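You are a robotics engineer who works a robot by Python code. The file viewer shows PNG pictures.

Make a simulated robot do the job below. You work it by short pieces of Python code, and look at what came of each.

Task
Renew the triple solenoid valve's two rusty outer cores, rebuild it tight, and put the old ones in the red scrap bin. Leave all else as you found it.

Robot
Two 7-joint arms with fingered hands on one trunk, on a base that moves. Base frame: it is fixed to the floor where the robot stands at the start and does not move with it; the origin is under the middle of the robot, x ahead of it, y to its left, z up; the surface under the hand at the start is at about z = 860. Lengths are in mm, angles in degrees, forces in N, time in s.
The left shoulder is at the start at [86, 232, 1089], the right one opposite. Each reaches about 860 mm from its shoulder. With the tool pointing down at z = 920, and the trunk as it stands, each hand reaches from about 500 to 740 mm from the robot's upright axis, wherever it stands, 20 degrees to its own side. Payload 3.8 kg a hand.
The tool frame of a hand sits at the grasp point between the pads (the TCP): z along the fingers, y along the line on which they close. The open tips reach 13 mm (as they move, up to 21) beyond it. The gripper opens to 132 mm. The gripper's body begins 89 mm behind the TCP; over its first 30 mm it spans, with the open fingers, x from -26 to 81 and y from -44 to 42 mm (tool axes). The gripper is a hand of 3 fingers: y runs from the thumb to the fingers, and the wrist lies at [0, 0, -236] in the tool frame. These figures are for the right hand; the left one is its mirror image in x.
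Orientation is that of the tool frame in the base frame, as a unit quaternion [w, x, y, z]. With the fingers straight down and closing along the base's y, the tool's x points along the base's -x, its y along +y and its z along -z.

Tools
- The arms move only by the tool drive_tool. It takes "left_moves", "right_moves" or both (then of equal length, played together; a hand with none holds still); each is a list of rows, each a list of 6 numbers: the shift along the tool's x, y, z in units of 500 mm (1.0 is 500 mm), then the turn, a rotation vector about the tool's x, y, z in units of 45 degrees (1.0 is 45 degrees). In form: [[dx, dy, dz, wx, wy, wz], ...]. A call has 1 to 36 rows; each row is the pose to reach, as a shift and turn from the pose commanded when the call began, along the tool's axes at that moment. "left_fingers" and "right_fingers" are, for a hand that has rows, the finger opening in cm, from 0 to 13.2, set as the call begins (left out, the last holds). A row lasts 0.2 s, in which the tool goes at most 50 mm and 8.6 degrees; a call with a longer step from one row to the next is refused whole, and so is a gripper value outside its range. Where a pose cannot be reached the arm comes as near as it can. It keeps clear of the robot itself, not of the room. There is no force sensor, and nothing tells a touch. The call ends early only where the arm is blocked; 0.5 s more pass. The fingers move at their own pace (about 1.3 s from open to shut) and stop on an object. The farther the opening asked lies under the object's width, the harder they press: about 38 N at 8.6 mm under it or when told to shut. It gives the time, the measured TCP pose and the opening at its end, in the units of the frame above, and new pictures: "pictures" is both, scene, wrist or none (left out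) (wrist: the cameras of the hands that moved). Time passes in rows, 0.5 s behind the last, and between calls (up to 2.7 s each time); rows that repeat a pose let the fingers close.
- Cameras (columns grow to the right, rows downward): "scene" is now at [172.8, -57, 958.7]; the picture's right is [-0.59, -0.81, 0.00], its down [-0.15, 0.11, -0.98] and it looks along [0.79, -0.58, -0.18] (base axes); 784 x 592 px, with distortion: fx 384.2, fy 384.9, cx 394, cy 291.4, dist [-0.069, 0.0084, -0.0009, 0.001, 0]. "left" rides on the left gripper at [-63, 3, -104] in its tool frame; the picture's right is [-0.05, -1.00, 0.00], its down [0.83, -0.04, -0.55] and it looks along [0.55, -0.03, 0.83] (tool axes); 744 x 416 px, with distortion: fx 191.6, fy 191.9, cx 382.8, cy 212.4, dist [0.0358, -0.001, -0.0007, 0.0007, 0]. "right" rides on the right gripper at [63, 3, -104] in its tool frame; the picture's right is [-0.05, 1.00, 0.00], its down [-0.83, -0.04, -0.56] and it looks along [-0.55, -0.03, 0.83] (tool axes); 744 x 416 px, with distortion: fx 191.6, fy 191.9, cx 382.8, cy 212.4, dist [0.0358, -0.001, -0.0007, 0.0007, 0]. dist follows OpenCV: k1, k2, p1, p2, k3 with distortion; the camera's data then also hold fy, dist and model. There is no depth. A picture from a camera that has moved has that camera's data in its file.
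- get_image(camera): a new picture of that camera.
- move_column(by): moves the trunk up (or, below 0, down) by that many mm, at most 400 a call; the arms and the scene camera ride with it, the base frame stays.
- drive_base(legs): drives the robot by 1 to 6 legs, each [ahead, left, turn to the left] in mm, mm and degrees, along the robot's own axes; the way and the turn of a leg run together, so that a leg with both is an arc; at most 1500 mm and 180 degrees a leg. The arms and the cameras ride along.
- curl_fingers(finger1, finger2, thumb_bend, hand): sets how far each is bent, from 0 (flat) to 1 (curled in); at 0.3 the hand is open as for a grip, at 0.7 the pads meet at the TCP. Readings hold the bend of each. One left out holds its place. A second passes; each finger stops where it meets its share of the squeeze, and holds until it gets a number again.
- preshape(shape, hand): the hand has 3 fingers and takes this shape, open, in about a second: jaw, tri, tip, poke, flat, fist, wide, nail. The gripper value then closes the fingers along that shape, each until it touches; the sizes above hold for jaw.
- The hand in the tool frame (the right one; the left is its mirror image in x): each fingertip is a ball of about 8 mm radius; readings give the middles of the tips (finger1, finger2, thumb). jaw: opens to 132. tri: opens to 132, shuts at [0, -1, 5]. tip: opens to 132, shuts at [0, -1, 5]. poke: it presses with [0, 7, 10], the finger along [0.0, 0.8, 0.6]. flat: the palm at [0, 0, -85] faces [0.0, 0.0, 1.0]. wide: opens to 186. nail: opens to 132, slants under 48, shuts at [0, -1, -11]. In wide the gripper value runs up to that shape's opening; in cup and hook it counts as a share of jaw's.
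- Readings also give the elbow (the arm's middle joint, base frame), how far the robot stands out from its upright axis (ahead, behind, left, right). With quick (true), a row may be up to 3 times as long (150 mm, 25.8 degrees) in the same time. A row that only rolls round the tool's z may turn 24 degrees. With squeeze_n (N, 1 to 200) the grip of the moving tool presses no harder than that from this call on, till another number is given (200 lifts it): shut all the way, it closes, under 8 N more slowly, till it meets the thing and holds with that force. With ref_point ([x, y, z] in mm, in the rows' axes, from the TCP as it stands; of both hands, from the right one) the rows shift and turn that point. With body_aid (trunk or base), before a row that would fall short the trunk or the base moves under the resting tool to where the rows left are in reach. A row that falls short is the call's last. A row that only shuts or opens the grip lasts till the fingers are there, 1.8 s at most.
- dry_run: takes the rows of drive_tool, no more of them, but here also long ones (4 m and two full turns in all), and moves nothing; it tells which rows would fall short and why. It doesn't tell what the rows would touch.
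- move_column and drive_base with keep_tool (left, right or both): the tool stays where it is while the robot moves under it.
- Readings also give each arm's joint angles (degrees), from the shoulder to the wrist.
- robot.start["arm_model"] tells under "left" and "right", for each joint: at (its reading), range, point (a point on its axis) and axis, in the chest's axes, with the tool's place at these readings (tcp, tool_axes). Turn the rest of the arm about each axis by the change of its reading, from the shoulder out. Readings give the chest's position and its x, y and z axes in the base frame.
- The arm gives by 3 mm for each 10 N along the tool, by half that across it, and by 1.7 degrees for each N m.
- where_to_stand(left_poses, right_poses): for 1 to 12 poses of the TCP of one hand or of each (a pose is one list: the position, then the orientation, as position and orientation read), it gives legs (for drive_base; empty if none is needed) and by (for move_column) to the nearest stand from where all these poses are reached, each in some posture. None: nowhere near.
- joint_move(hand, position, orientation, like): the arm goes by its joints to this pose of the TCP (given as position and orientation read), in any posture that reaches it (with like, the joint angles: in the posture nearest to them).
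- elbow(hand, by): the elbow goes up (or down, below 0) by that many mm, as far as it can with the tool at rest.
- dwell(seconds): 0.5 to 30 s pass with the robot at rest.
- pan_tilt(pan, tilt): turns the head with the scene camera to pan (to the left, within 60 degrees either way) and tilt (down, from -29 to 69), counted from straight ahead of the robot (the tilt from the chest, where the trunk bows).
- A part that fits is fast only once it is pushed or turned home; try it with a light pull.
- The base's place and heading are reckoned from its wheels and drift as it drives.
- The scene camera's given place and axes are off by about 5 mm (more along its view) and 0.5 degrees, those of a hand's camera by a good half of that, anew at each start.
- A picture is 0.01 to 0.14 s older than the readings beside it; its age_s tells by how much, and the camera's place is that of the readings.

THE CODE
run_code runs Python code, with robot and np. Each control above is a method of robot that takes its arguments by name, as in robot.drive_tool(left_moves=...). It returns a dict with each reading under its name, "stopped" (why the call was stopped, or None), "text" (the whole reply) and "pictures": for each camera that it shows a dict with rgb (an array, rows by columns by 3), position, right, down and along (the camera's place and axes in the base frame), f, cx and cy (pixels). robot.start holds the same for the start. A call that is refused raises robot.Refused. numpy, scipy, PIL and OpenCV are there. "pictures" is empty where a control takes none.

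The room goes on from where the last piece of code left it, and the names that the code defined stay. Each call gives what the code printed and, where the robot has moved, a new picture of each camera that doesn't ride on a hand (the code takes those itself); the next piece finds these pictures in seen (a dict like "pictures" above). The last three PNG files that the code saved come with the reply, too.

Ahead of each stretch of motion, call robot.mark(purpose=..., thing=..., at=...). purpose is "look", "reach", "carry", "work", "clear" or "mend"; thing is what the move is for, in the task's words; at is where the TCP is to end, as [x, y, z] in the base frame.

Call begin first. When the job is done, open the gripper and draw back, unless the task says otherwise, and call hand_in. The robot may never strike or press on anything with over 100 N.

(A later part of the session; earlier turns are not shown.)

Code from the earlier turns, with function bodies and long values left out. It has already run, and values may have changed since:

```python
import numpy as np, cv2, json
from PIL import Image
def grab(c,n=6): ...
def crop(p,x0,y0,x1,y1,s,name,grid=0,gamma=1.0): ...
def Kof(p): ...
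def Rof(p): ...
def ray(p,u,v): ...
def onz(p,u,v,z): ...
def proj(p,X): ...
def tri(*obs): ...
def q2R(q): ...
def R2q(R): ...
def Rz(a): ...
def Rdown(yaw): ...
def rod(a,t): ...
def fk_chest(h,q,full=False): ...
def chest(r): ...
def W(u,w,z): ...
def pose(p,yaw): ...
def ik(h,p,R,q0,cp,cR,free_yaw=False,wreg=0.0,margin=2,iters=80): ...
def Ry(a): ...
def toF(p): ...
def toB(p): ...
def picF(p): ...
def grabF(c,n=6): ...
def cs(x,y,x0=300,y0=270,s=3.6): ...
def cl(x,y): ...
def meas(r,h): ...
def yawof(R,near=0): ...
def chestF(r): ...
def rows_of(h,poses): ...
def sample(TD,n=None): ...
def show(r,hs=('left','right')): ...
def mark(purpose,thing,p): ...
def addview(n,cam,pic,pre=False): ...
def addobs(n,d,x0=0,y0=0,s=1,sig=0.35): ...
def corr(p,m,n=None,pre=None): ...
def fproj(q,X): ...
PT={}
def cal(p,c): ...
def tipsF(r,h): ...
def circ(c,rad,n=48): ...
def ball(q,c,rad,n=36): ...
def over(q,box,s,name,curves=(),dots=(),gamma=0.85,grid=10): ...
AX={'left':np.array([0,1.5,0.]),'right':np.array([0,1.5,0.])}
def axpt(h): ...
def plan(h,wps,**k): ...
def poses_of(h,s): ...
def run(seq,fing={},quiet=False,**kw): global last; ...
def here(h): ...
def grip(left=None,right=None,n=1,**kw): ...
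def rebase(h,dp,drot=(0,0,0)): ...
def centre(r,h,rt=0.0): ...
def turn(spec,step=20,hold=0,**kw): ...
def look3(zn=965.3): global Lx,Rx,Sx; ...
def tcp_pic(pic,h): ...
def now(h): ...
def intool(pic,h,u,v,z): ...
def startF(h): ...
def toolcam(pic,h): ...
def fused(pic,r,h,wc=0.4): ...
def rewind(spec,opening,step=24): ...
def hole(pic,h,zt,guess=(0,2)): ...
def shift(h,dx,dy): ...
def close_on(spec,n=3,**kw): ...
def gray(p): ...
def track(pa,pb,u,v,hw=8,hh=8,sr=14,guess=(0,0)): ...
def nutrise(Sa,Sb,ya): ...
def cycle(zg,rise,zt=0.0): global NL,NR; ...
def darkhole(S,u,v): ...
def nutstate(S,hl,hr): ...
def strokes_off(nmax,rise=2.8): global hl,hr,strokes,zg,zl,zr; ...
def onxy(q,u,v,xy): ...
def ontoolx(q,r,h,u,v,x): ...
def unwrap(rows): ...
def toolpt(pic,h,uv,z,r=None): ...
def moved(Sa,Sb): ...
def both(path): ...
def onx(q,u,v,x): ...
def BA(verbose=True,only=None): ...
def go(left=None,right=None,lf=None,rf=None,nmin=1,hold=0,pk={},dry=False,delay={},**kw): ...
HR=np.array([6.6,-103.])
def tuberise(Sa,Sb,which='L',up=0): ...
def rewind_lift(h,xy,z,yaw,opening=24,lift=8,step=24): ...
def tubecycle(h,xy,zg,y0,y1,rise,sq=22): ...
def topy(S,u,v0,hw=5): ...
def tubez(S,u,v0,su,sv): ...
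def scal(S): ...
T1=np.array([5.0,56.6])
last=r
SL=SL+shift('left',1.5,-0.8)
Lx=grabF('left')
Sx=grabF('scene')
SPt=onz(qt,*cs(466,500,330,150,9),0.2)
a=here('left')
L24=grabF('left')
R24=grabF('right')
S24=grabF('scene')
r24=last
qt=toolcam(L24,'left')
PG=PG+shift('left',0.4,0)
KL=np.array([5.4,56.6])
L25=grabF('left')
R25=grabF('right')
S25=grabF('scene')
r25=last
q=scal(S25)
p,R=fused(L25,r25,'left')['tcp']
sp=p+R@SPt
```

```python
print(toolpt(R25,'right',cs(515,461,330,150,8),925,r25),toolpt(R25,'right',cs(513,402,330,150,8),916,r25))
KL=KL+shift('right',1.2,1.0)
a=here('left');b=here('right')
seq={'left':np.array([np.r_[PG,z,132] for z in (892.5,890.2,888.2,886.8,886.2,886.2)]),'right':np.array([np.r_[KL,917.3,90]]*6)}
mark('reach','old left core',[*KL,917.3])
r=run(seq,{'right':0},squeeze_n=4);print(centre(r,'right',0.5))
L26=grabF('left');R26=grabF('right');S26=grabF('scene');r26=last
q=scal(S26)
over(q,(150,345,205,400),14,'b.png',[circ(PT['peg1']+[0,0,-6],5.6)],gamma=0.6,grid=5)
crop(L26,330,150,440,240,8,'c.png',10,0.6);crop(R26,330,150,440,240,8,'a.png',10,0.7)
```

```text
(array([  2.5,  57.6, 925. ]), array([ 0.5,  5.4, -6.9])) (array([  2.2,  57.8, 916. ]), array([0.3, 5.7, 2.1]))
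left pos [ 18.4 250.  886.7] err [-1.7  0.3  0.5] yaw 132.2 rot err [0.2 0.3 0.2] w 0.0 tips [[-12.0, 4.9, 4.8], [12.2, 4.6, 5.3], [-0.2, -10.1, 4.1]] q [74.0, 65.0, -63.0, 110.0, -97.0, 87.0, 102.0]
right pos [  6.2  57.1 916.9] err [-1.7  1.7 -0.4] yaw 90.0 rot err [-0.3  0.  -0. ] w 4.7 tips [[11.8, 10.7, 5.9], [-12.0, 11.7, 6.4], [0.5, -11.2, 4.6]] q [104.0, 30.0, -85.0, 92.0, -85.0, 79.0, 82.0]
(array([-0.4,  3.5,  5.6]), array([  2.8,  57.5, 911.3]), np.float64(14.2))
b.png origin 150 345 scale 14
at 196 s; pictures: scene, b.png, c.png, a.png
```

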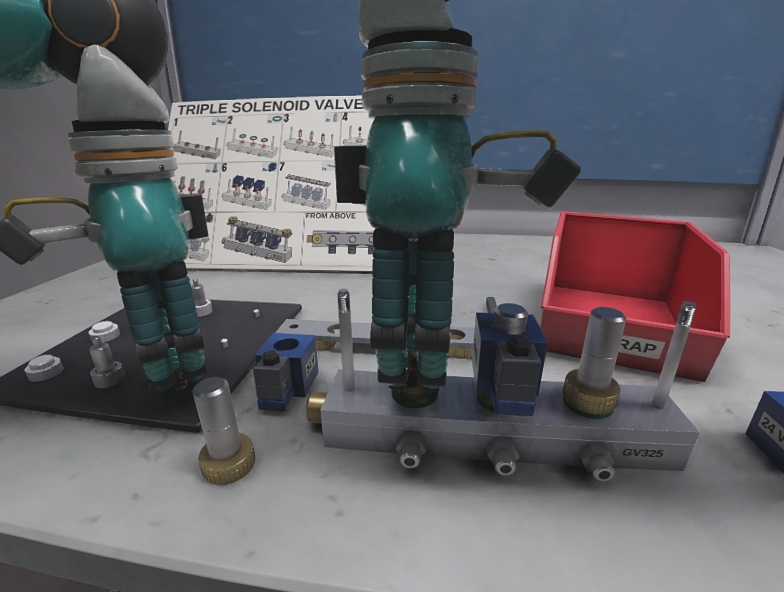

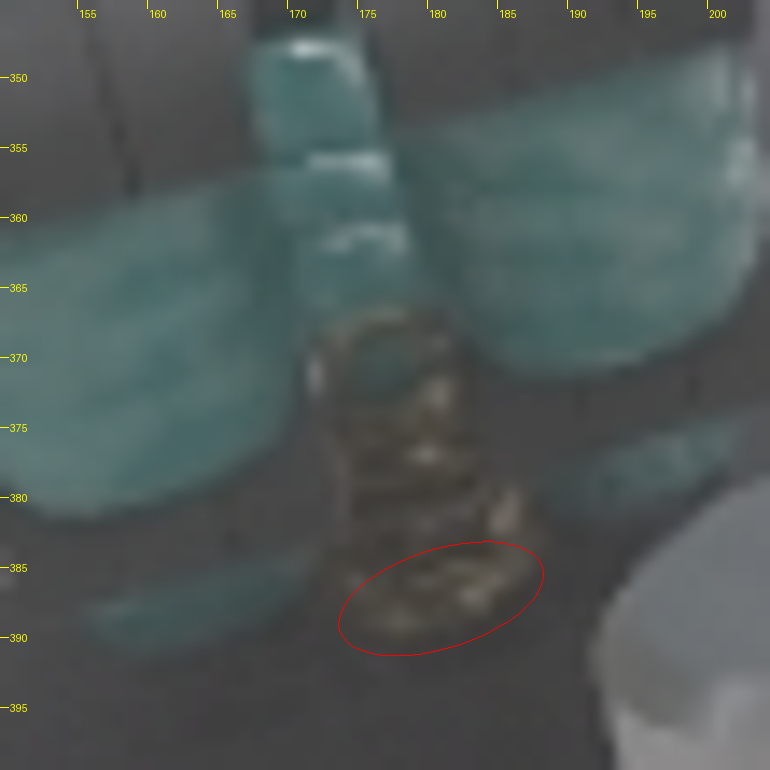

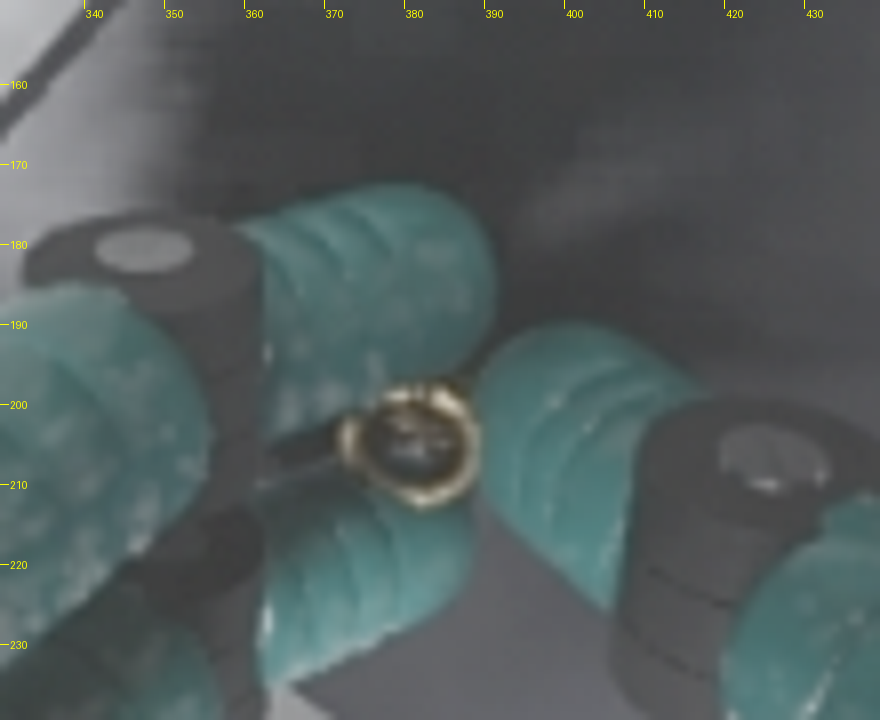

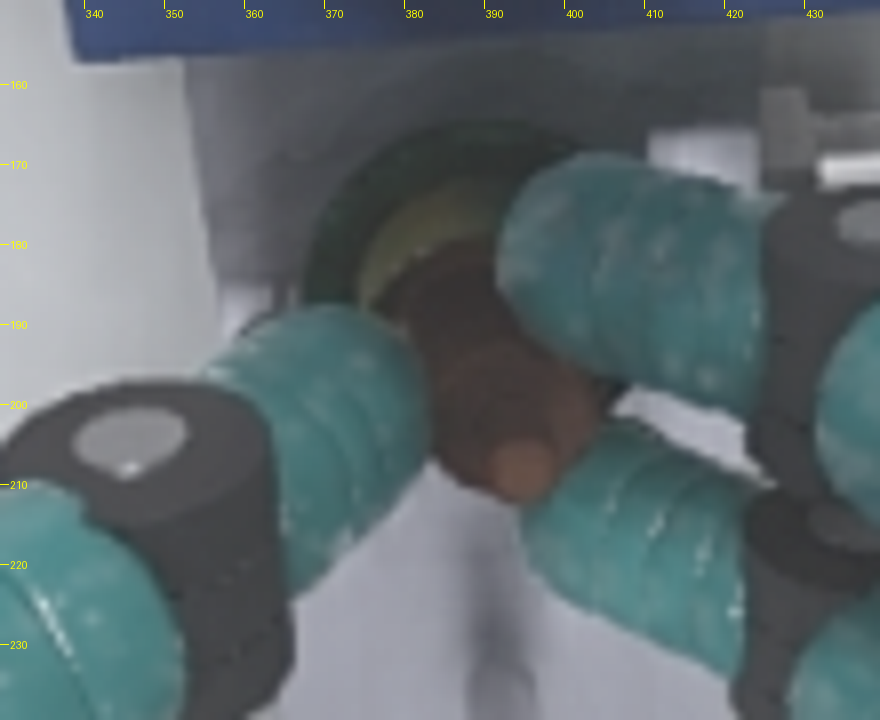

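```python
r=grip(left=17,quiet=True)
L27=grabF('left');r27=last;PGL=PG.copy()
crop(L27,330,150,440,240,8,'c.png',10,0.6)
AX['left']=np.array([0,3.5,0]);K1=PT['core1'][:2]+[1.2,-0.5]
a=here('left');KL2=KL+[1.2,0];BIN=np.array([168.,-135.])
mark('carry','old left core',[*BIN,908])
r=go(left=[(a[0],a[1],905,132,8),(a[0],a[1],940,132,14),(*K1,940,140,16),(*K1,915,140,12),(*K1,902.3,140,6)],
     right=[(*KL2,942,90,5),(*KL2,1010,90,20),(*BIN,1010,73,34),(*BIN,930,73,26),(*BIN,908,73,10)],pk=dict(acc=9))
L28=grabF('left');R28=grabF('right');S28=grabF('scene');r28=last
crop(L28,330,150,440,240,8,'a.png',10,0.7);crop(R28,230,60,540,300,4,'b.png',10,0.7)
```

```text
left pos [ 19.  321.4 901.9] err [-1.5  1.2 -0.4] yaw 139.9 rot err [ 0.5  0.1 -0.1] w 18.4 tips [[-12.1, 16.9, 4.3], [12.0, 15.7, 5.1], [0.5, -18.2, 3.6]] q [71.0, 75.0, -61.0, 109.0, -93.0, 85.0, 100.0]
right pos [ 170.9 -134.7  907.5] err [-0.5  1.3 -0.5] yaw 73.1 rot err [ 0.1 -0.2  0.1] w 4.5 tips [[11.6, 9.3, 5.2], [-12.3, 10.0, 4.6], [0.5, -11.2, 4.6]] q [96.0, 42.0, -83.0, 63.0, -83.0, 81.0, 57.0]
at 202 s; pictures: scene, c.png, a.png, b.png
```

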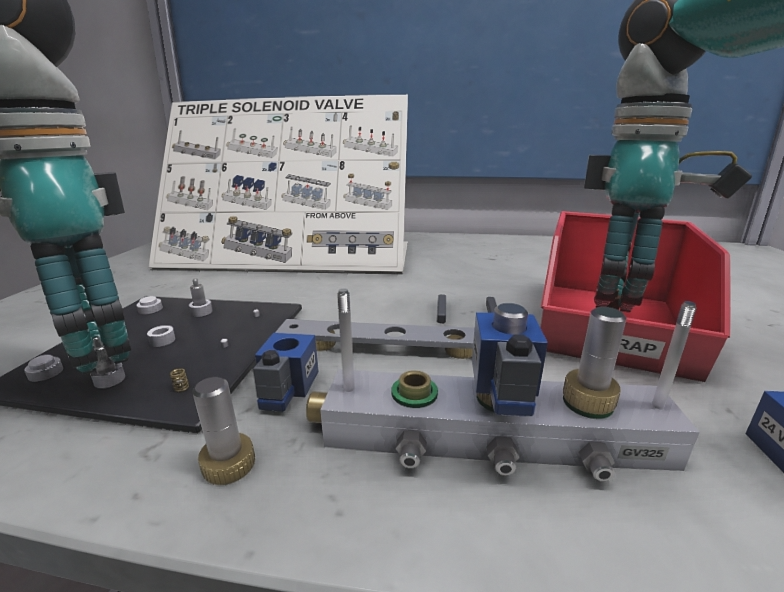

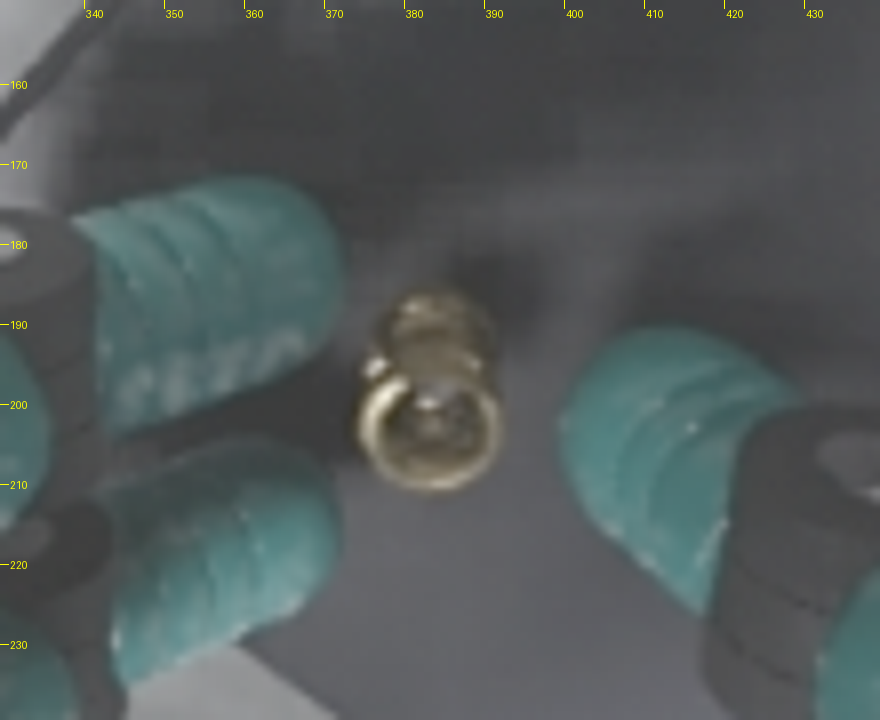

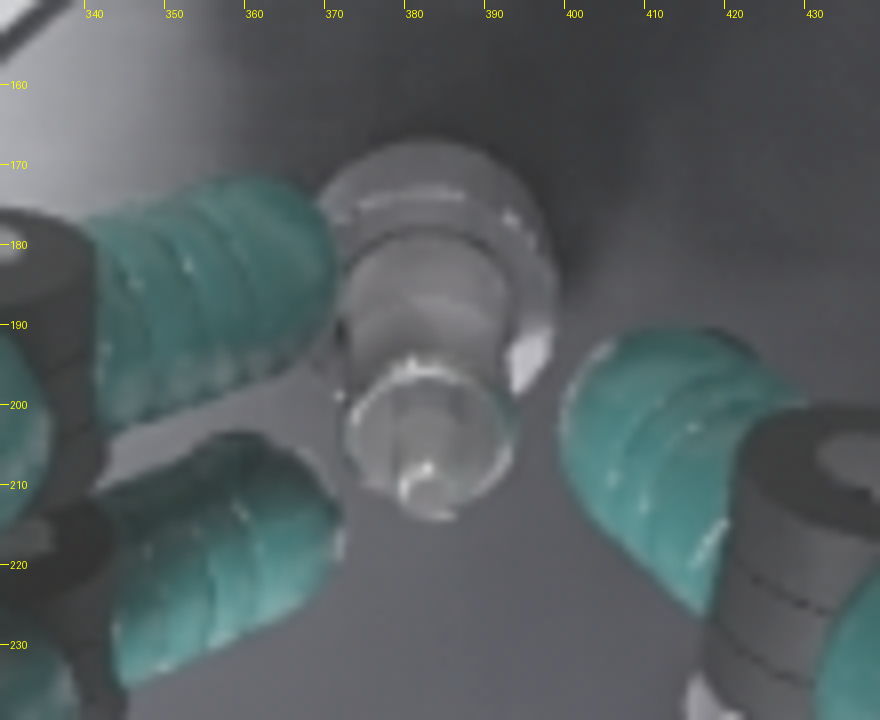

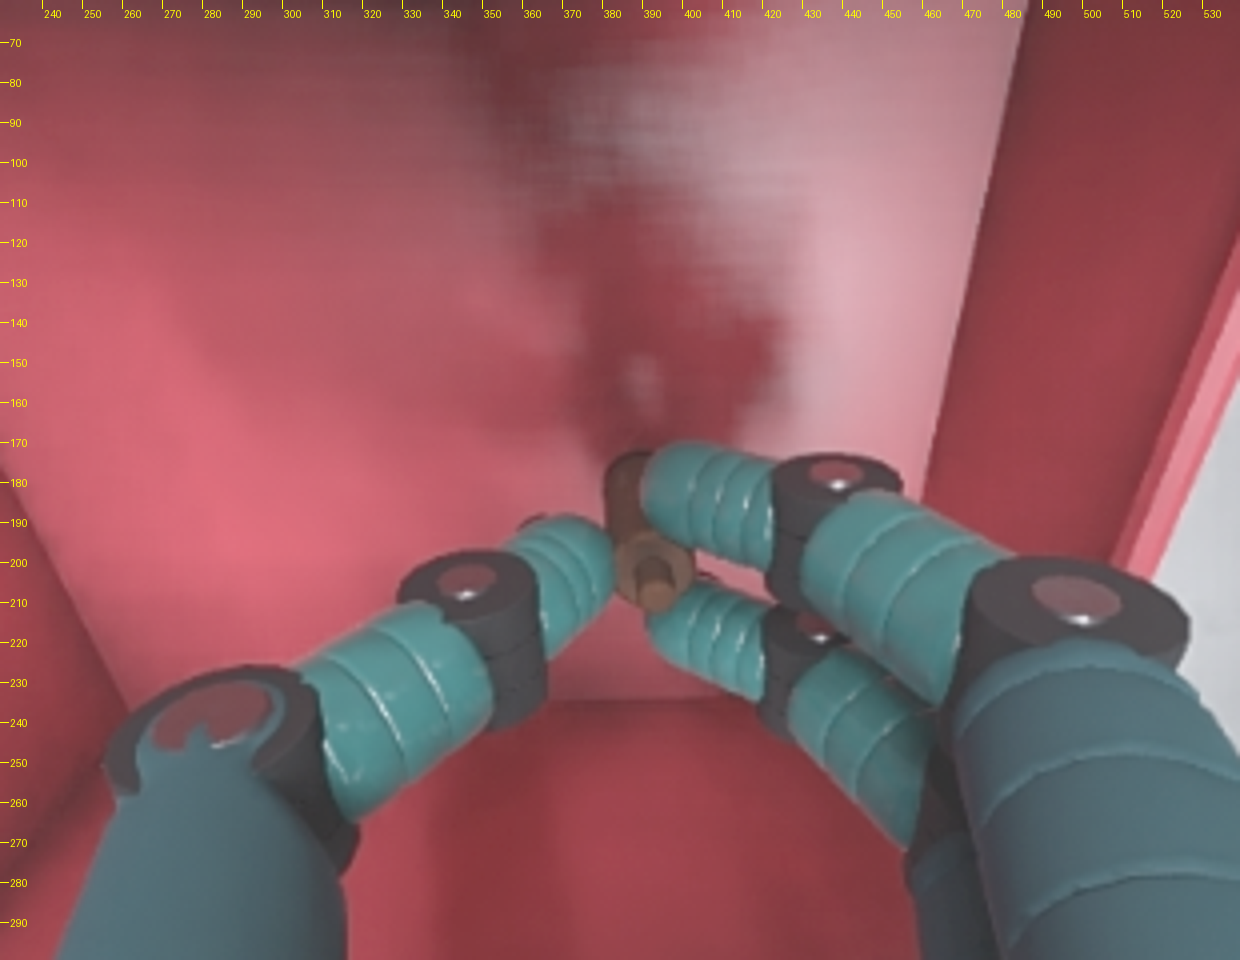

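```python
X,t=toolpt(L28,'left',cs(429,436,330,150,8),901,r28);print(X,t,toolpt(L28,'left',cs(427,495,330,150,8),910,r28),toolpt(L28,'left',cs(428,300,330,150,8),881.5,r28))
K1=K1+shift('left',t[0]-0.3,t[1]-2.8);print(K1)
mark('reach','new left core',[*K1,902])
seq={'left':np.array([np.r_[K1,902.3,140]]*6),'right':np.array([here('right')]*6)}
r=run(seq,{'left':0,'right':30},squeeze_n=4);print(centre(r,'left',0.5))
L29=grabF('left');R29=grabF('right');S29=grabF('scene');r29=last
crop(L29,330,150,440,240,8,'a.png',10,0.7);crop(R29,230,60,540,300,4,'b.png',10,0.7)
```

```text
[ 18.2 320.  901. ] [0.3 1.1 0.9] (array([ 17.9, 320. , 910. ]), array([-0. ,  1.3, -8.1])) (array([ 16.3, 321.5, 881.5]), array([-2. ,  1.3, 20.4]))
[ 19.3 318.8]
left pos [ 21.  322.2 903.5] err [-0.5  0.8  1.2] yaw 139.9 rot err [ 0.5  0.1 -0.1] w 4.1 tips [[-11.7, 8.8, 4.7], [12.0, 10.7, 4.4], [-0.2, -10.8, 3.7]] q [71.0, 75.0, -61.0, 109.0, -93.0, 85.0, 100.0]
right pos [ 170.8 -134.8  907.7] err [-0.6  1.3 -0.3] yaw 73.1 rot err [ 0.1 -0.1  0.1] w 29.8 tips [[12.1, 22.5, 5.4], [-11.5, 22.9, 4.6], [0.2, -23.8, 3.9]] q [96.0, 42.0, -83.0, 63.0, -83.0, 81.0, 57.0]
(array([0.7, 3.2, 4.3]), array([ 19.4, 319.4, 899.2]), np.float64(13.6))
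at 203 s; pictures: scene, a.png, b.png
```

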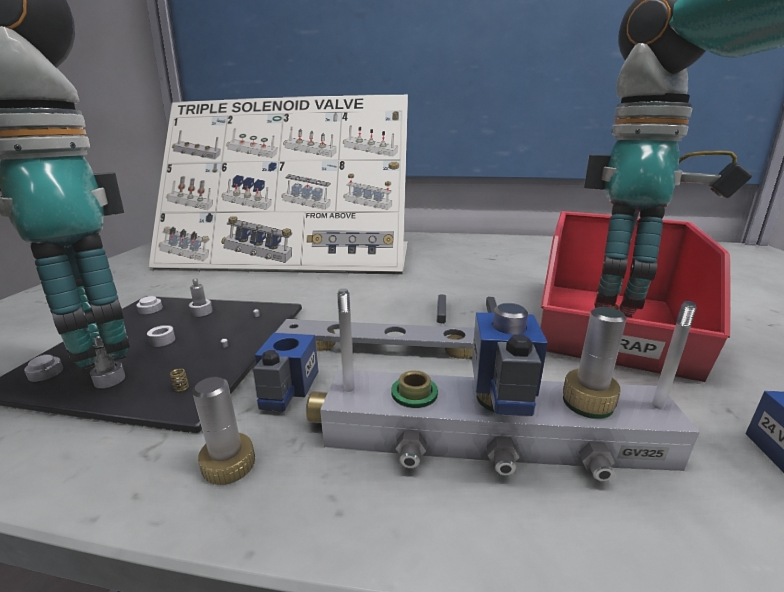

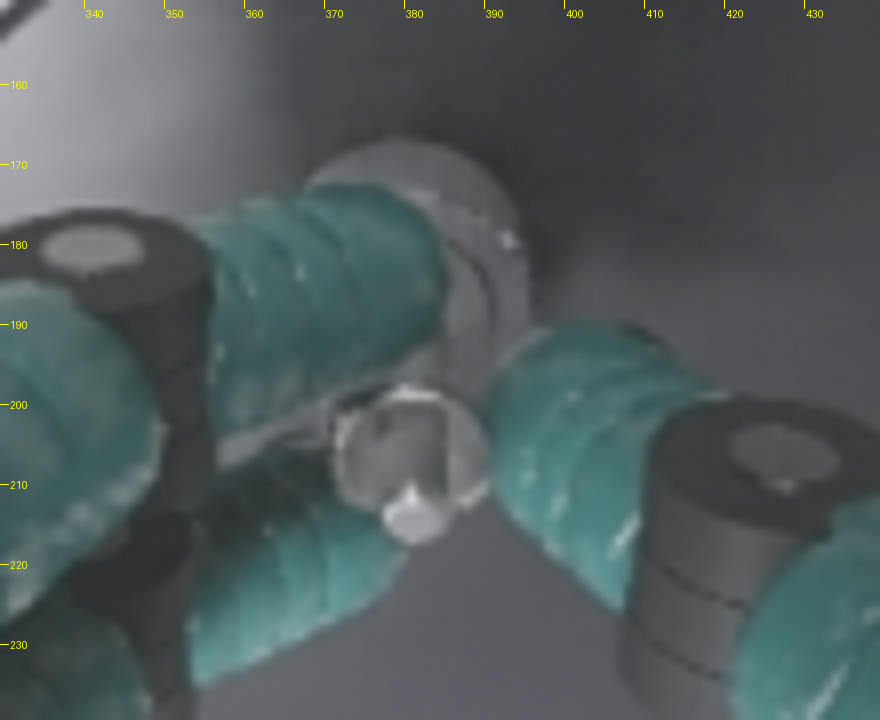

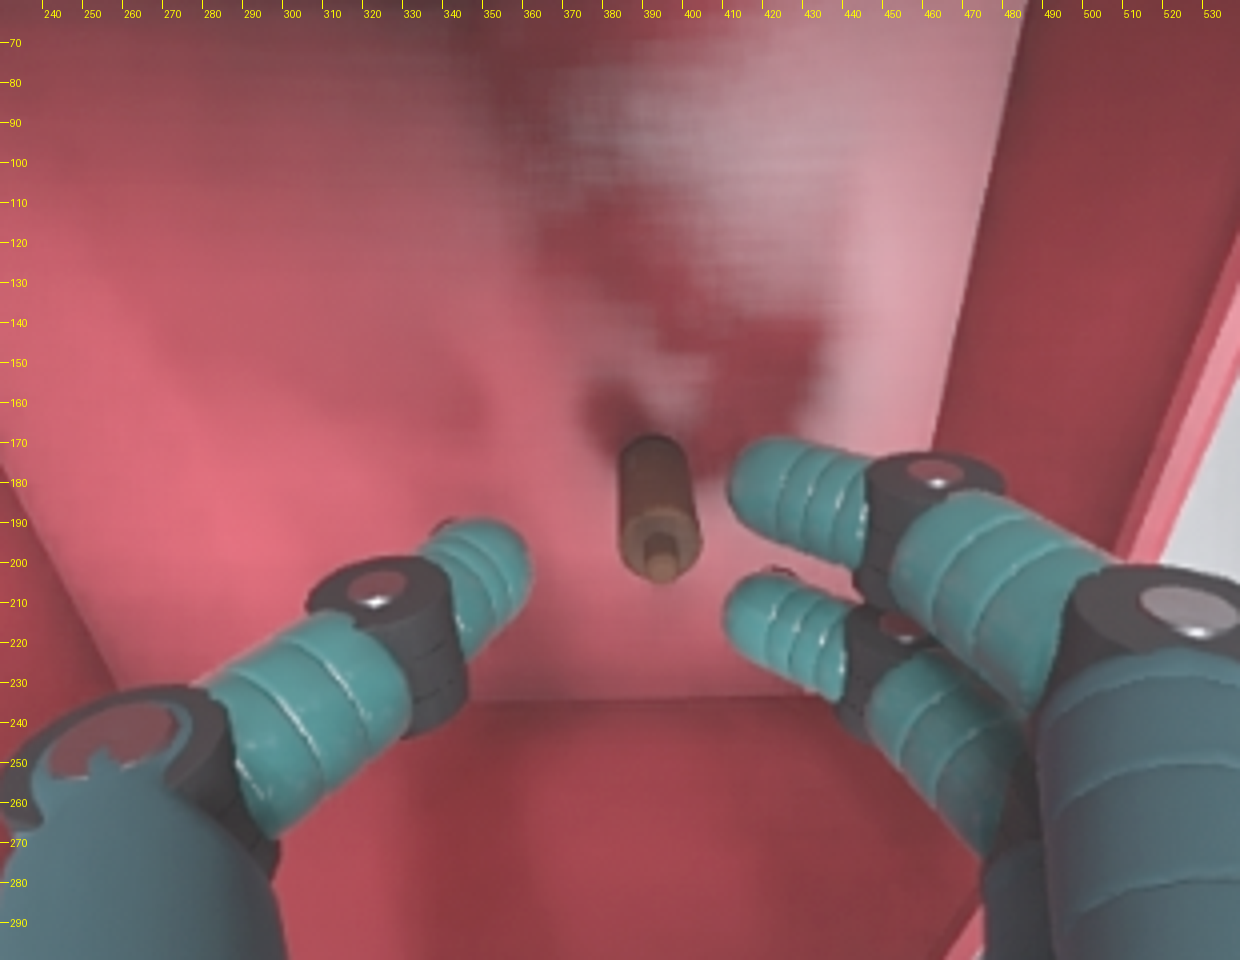

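```python
a=here('left');b=here('right');K1g=a.copy()
SEAT=np.array([6.2,55.6])
mark('carry','new left core',[*SEAT,944])
r=go(left=[(a[0],a[1],922,140,5),(a[0],a[1],1005,135,22),(8,130,1018,100,32),(*SEAT,1015,90,25),(*SEAT,960,90,20),(*SEAT,944,90,7)],
     right=[(b[0],b[1],985,73,25),(70,-115,1012,85),(*HR,1005,90),(*HR,905,90,25),(*HR,890.5,90,10)],rf=66,pk=dict(acc=9))
r=grip(right=0,n=1,squeeze_n=25)
L30=grabF('left');S30=grabF('scene');r30=last
q=scal(S30)
crop(L30,340,140,430,230,10,'a.png',10,0.7);over(q,(375,310,455,415),10,'b.png',gamma=0.6)
```

```text
left pos [  9.1  56.1 942.8] err [-0.6  0.5 -1.2] yaw 90.1 rot err [-0.1  0.2  0.1] w 4.0 tips [[-11.6, 8.7, 4.7], [12.1, 10.2, 4.6], [-0.2, -10.8, 3.7]] q [90.0, 38.0, -66.0, 100.0, -94.0, 95.0, 81.0]
right pos [  10.3 -102.9  890. ] err [ 0.2  0.1 -0.5] yaw 90.0 rot err [ 0.  0. -0.] w 66.0 tips [[12.1, 41.4, 4.6], [-12.1, 41.0, 5.0], [0.0, -41.8, 3.9]] q [94.0, 55.0, -86.0, 108.0, -90.0, 76.0, 73.0]
right pos [  10.4 -103.   889.6] err [ 0.3 -0.  -0.9] yaw 90.0 rot err [ 0.  0. -0.] w 43.5 tips [[12.5, 31.9, 5.2], [-12.1, 31.8, 4.3], [-0.2, -27.7, 4.1]] q [94.0, 55.0, -86.0, 108.0, -90.0, 76.0, 73.0]
b.png origin 375 310 scale 10
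at 209 s; pictures: scene, a.png, b.png
```

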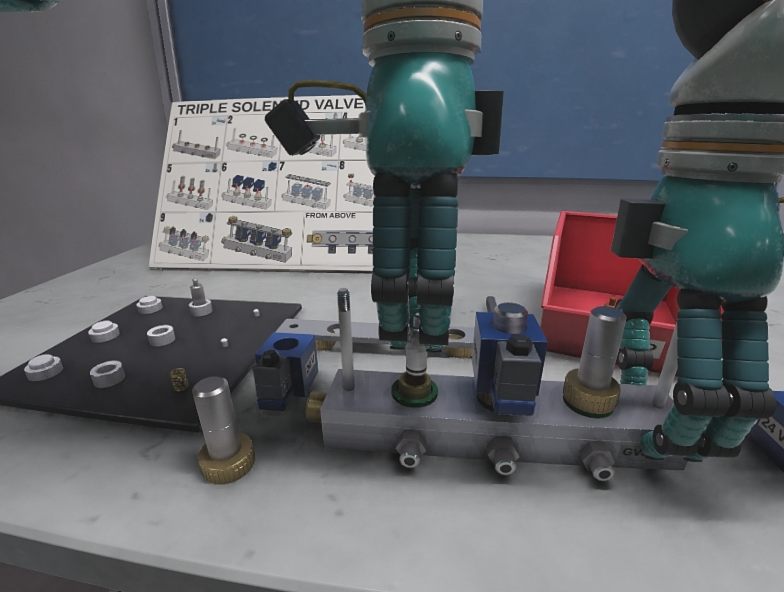

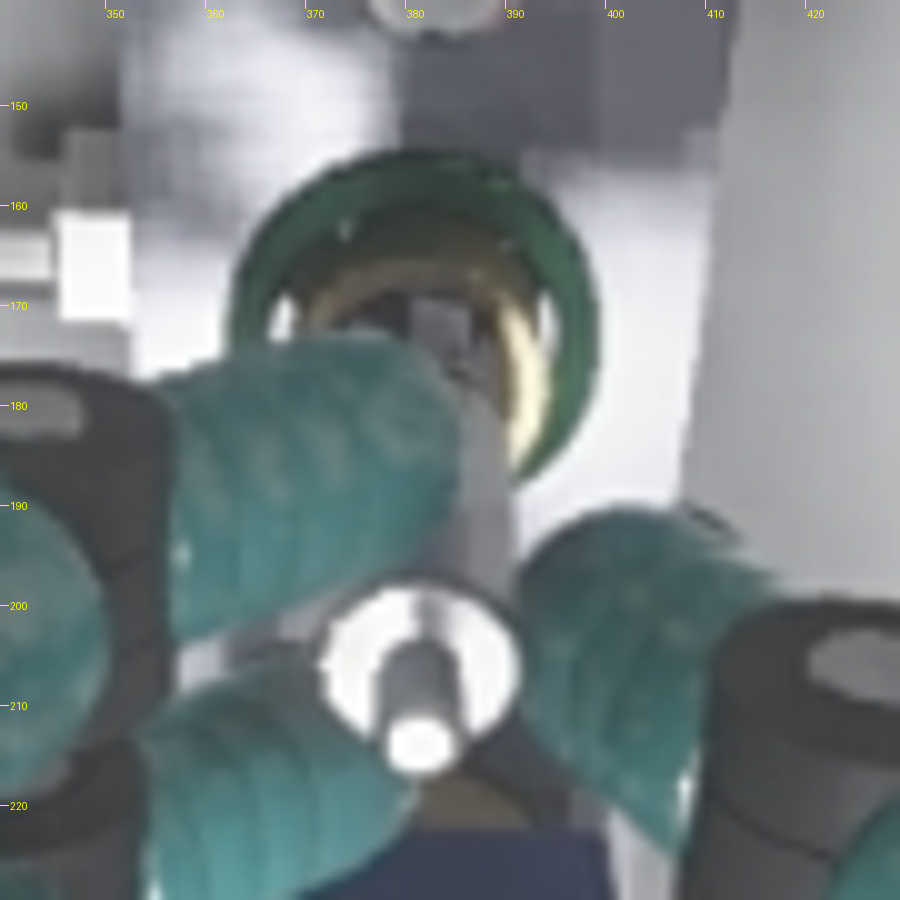

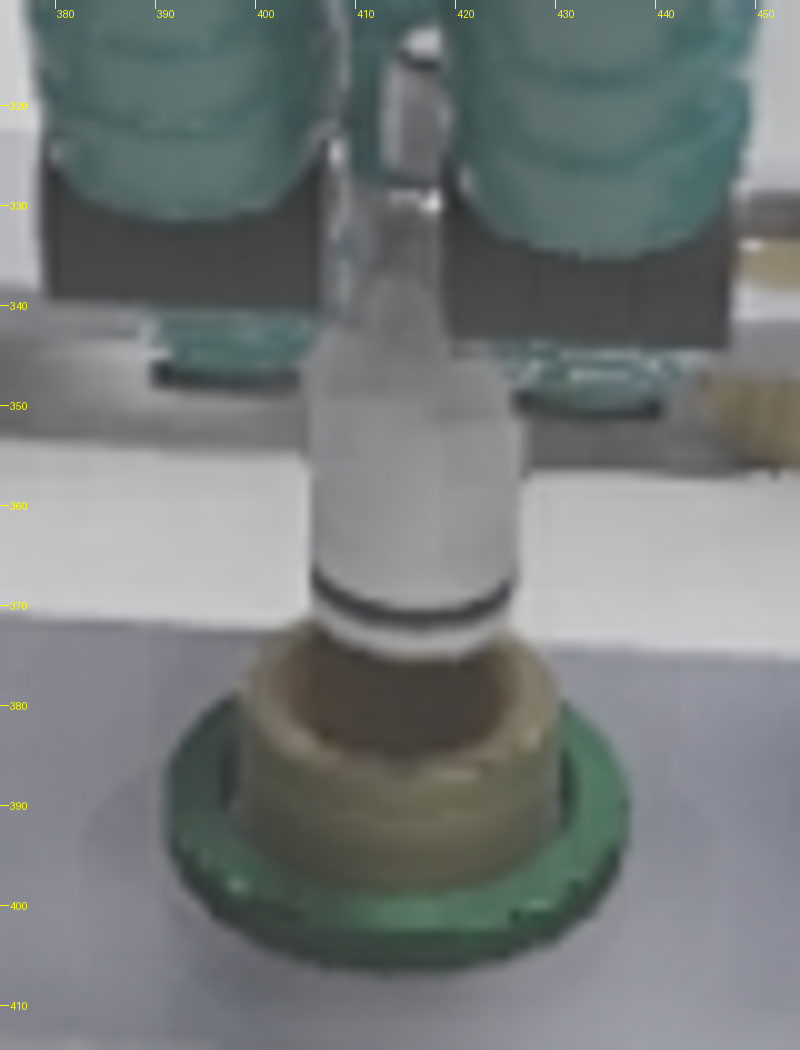

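```python
SEAT=SEAT+[0.1,0.8]
mark('carry','new left core',[*SEAT,917])
r=go(left=[(*SEAT,941.5,90,2),(*SEAT,934,90,2.5),(*SEAT,917.3,90,4)],pk=dict(blend=1))
L31=grabF('left');S31=grabF('scene');r31=last
q=scal(S31);print(moved(S30,S31))
crop(L31,340,140,430,230,10,'a.png',10,0.7);over(q,(375,330,455,415),10,'b.png',[circ([5,56.5,916],6.7),circ([5,56.5,925],2.8)],gamma=0.6)
```

```text
left pos [  8.5  57.7 918.4] err [-1.3  1.3  1.1] yaw 90.0 rot err [-0.   0.3  0. ] w 4.1 tips [[-11.6, 8.7, 4.7], [12.1, 10.2, 4.6], [-0.2, -10.8, 3.7]] q [88.0, 38.0, -68.0, 100.0, -96.0, 93.0, 80.0]
{'peg1': (array([0., 0.]), 0.91), 'port1': (array([0., 0.]), 0.99), 'port3': (array([-0.2,  0. ]), 0.99)}
b.png origin 375 330 scale 10
at 211 s; pictures: scene, a.png, b.png
```

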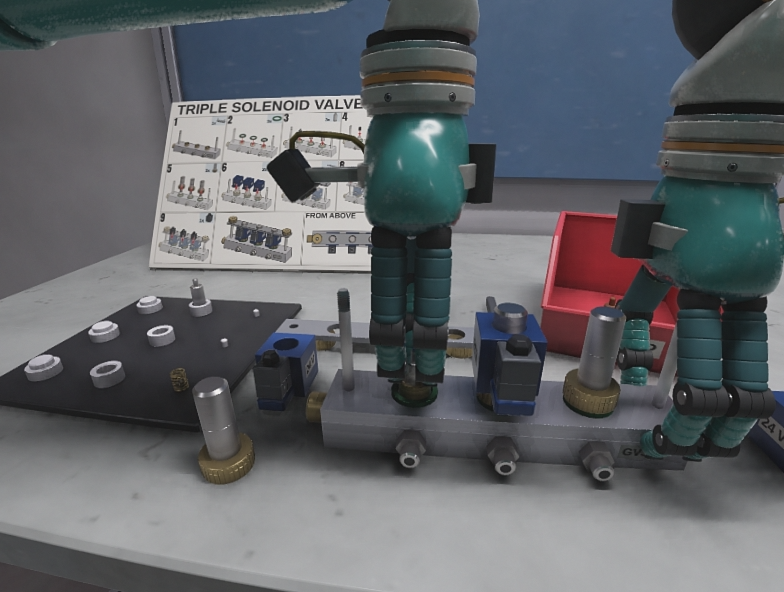

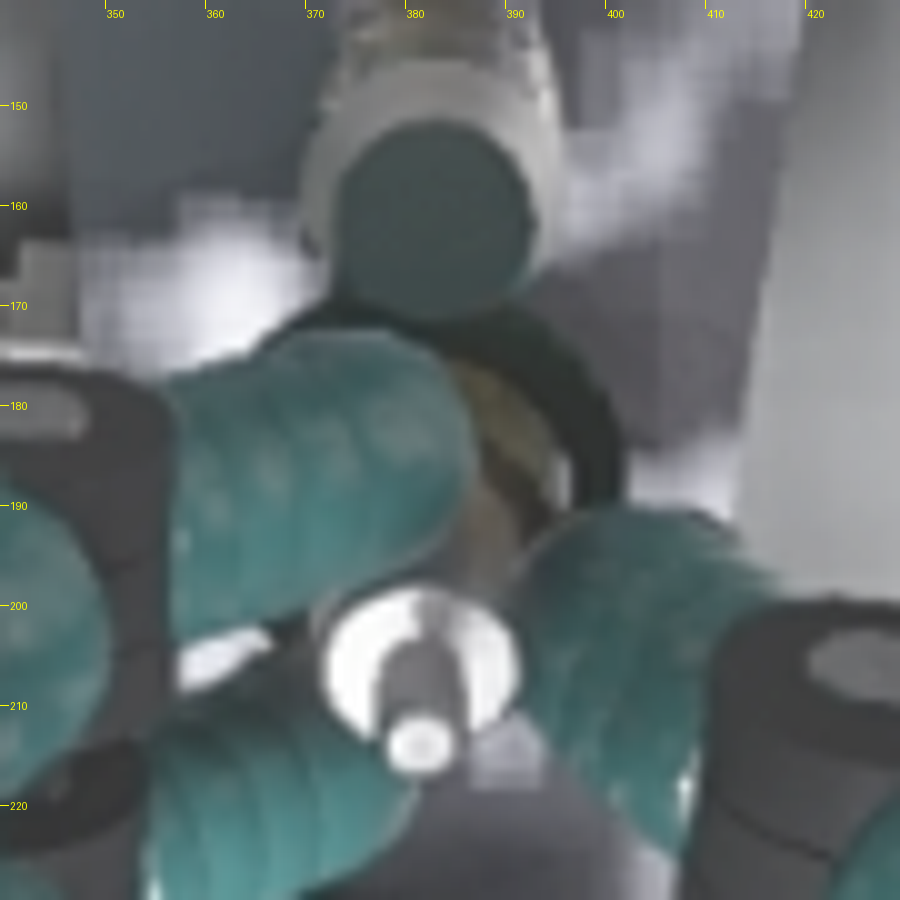

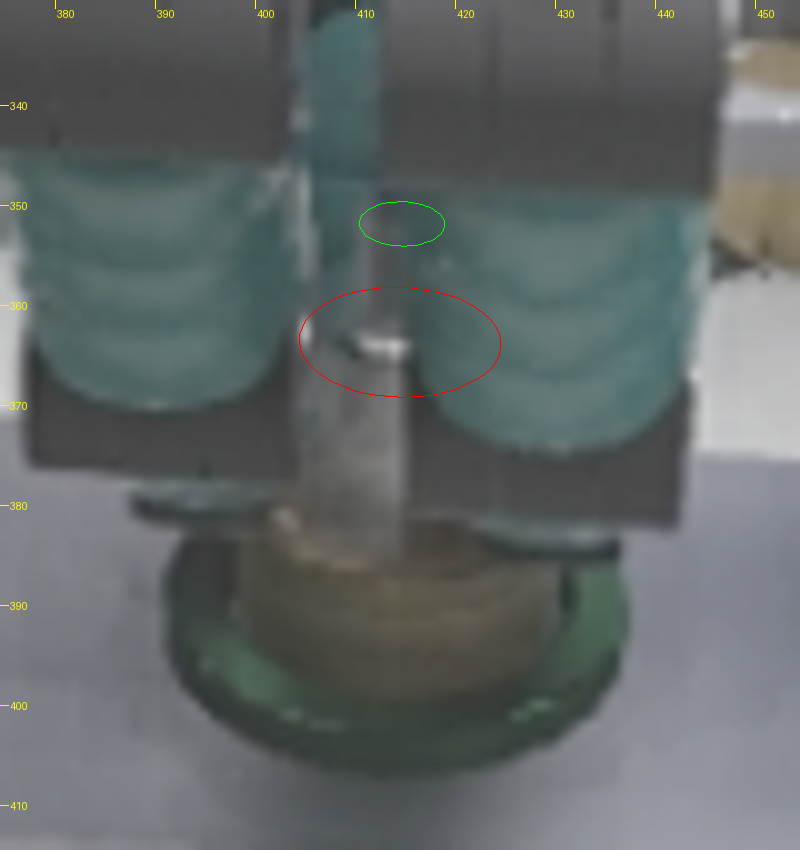

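```python
SEAT2=SEAT+[0,-0.4]
r=go(left=[(*SEAT2,914.2,90,2)])
Sx=grabF('scene');q=scal(Sx)
a=over(q,(385,335,445,410),10,'b.png',[circ([5,56.5,916],6.7),circ([5,56.5,925],2.8)],gamma=0.6)
mark('clear','new left core',[*SEAT2,915])
r=grip(left=17,quiet=True)
L32=grabF('left');r32=last
AX['left']=np.array([0,2.7,0]);b=here('left')
# spring as seen after letting go
qt=toolcam(L27,'left');t=onz(qt,*cs(430,428,330,150,8),1.2);print('spring in tool at release',t)
R_=Rdown(132);PGs=PGL+(R_@np.array([t[0]-0.5,t[1]-2.3,0]))[:2];print(PGL,PGs)
mark('reach','left spring',[*PGs,886])
r=go(left=[(b[0],b[1],935,90,9),(b[0],b[1],1000,90,22),(*PGs,998,132,34),(*PGs,905,132,24),(*PGs,886.0,132,7)],pk=dict(acc=10))
L33=grabF('left');S33=grabF('scene');r33=last;q=scal(S33)
b=over(q,(385,335,445,410),10,'b.png',[circ([5,56.5,916],6.7),circ([5,56.5,925],2.8)],gamma=0.6);Image.fromarray(np.hstack([np.array(a),np.array(b)])).save('b.png')
crop(L33,340,160,430,230,10,'a.png',10,0.6);over(q,(150,345,205,400),14,'c.png',gamma=0.6,grid=5)
```

```text
left pos [  8.   58.2 917.5] err [-1.8  2.2  3.3] yaw 90.1 rot err [-0.   0.3  0.1] w 5.5 tips [[-11.6, 8.7, 4.7], [12.1, 10.2, 4.6], [-0.2, -10.8, 3.7]] q [88.0, 38.0, -68.0, 100.0, -96.0, 93.0, 80.0]
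b.png origin 385 335 scale 10
spring in tool at release [-0.3  1.1  1.2]
[ 18.  247.9] [ 18.4 249.3]
left pos [ 20.4 252.9 884.5] err [-0.   1.8 -1.5] yaw 131.8 rot err [ 0.1  0.2 -0.2] w 17.2 tips [[-12.4, 17.5, 4.9], [12.9, 15.8, 5.4], [-0.4, -17.0, 3.9]] q [74.0, 66.0, -64.0, 110.0, -96.0, 86.0, 102.0]
b.png origin 385 335 scale 10
c.png origin 150 345 scale 14
at 217 s; pictures: scene, b.png, a.png, c.png
```

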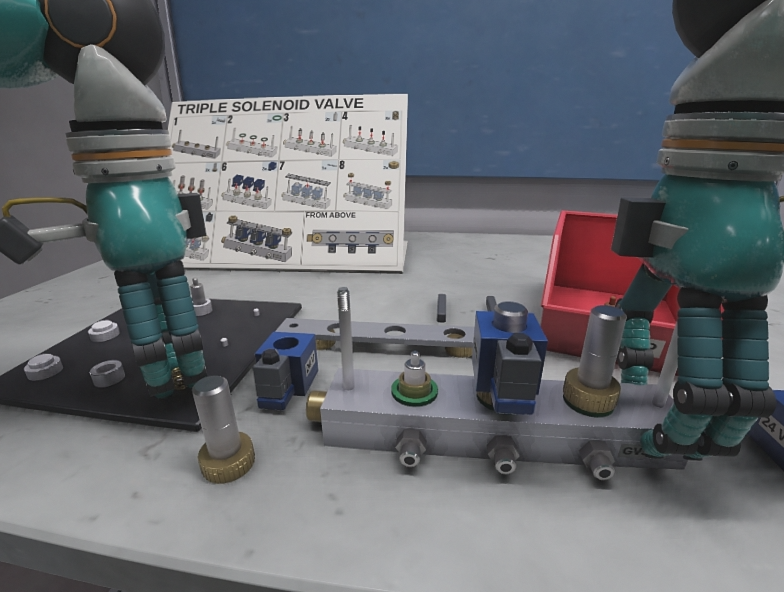

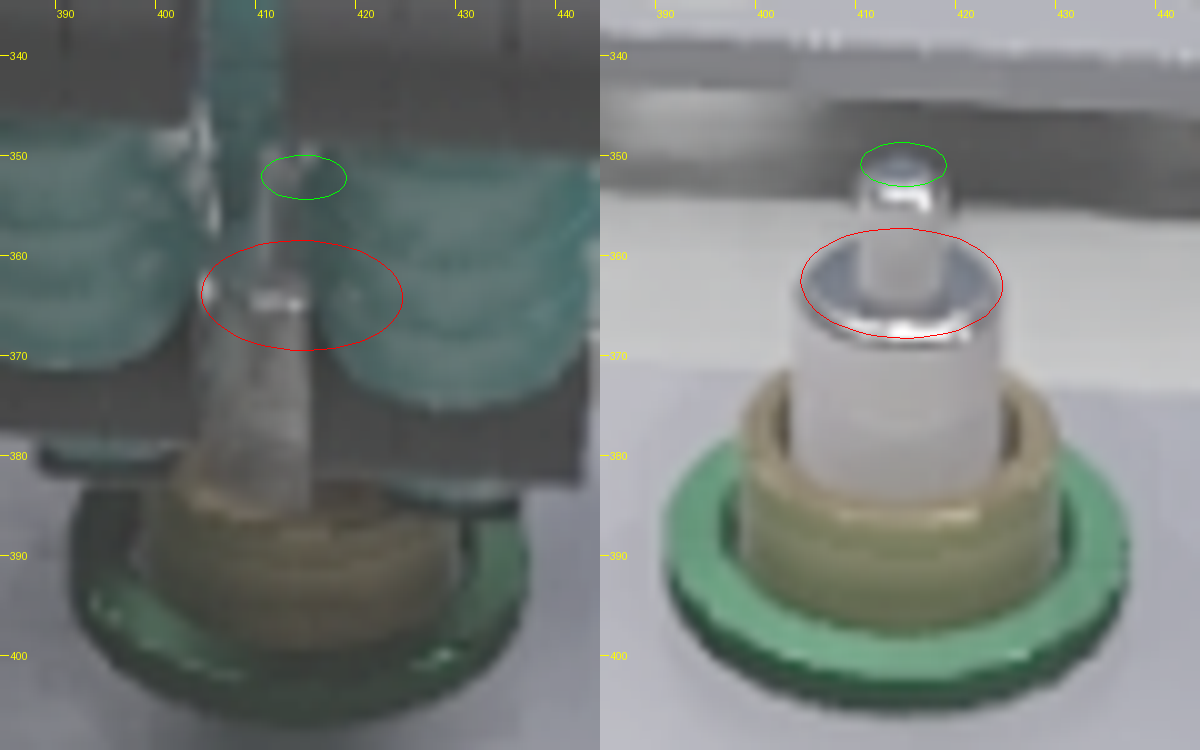

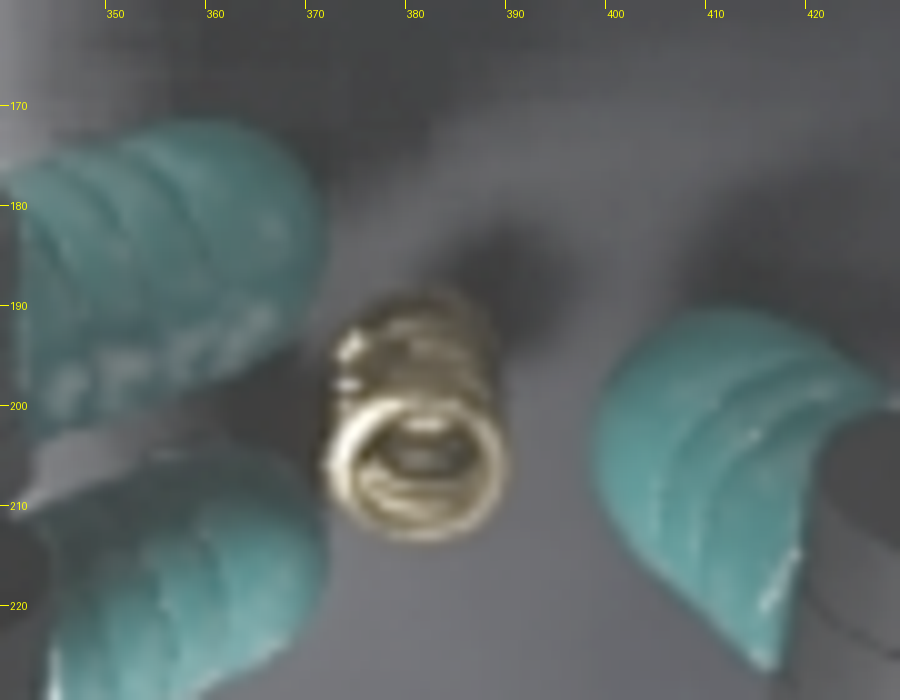

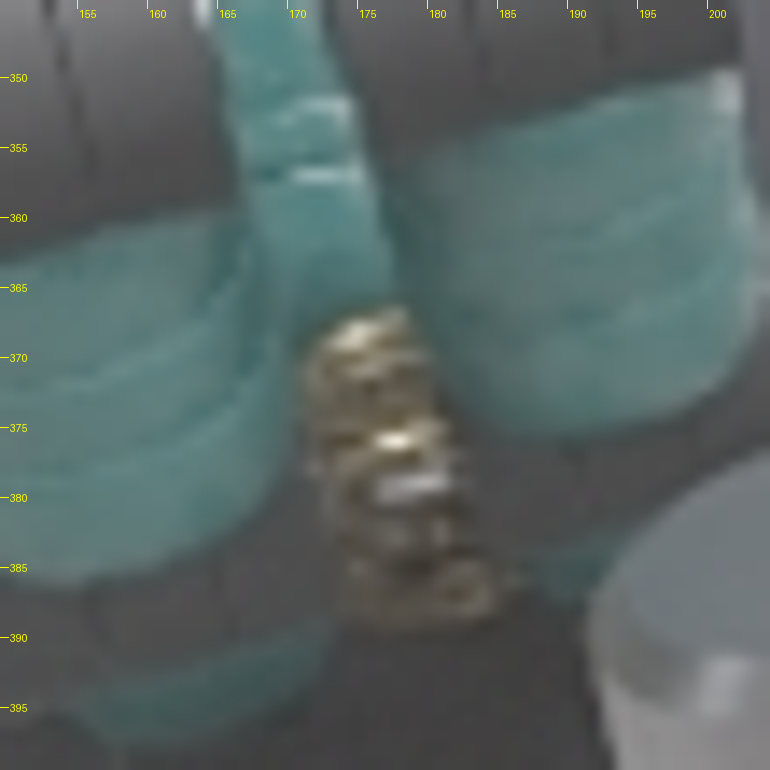

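```python
PGs=PGs+shift('left',0.6,0)
r=close_on({'left':(PGs,886.4)},n=6,squeeze_n=4);print(centre(r,'left',0.5))
L34=grabF('left');a=crop(L34,350,170,420,230,10,'a.png',10,0.6)
mark('carry','left spring',[*SL,893])
r=go(left=[(*PGs,891.5,132,3)])
Lx=grabF('left');b=crop(Lx,350,170,420,230,10,'a.png',10,0.6);Image.fromarray(np.hstack([np.array(a),np.array(b)])).save('a.png')
Sx=grabF('scene');over(scal(Sx),(150,345,205,400),14,'c.png',gamma=0.6,grid=5)
```

```text
left pos [ 19.8 251.2 886.3] err [-1.1  0.6 -0.1] yaw 131.8 rot err [ 0.1  0.2 -0.2] w 0.0 tips [[-11.9, 8.2, 4.7], [11.9, 6.3, 5.3], [-0.4, -8.1, 4.2]] q [74.0, 66.0, -64.0, 110.0, -96.0, 86.0, 102.0]
(array([-0.2,  4.6,  4.7]), array([ 16.2, 248.3, 881.6]), np.float64(12.2))
left pos [ 21.2 251.8 890.5] err [ 0.3  1.1 -1. ] yaw 131.8 rot err [ 0.1  0.2 -0.2] w 0.0 tips [[-11.9, 8.2, 4.7], [11.9, 6.3, 5.3], [-0.4, -8.1, 4.2]] q [75.0, 66.0, -63.0, 110.0, -96.0, 87.0, 102.0]
c.png origin 150 345 scale 14
at 220 s; pictures: scene, a.png, c.png
```

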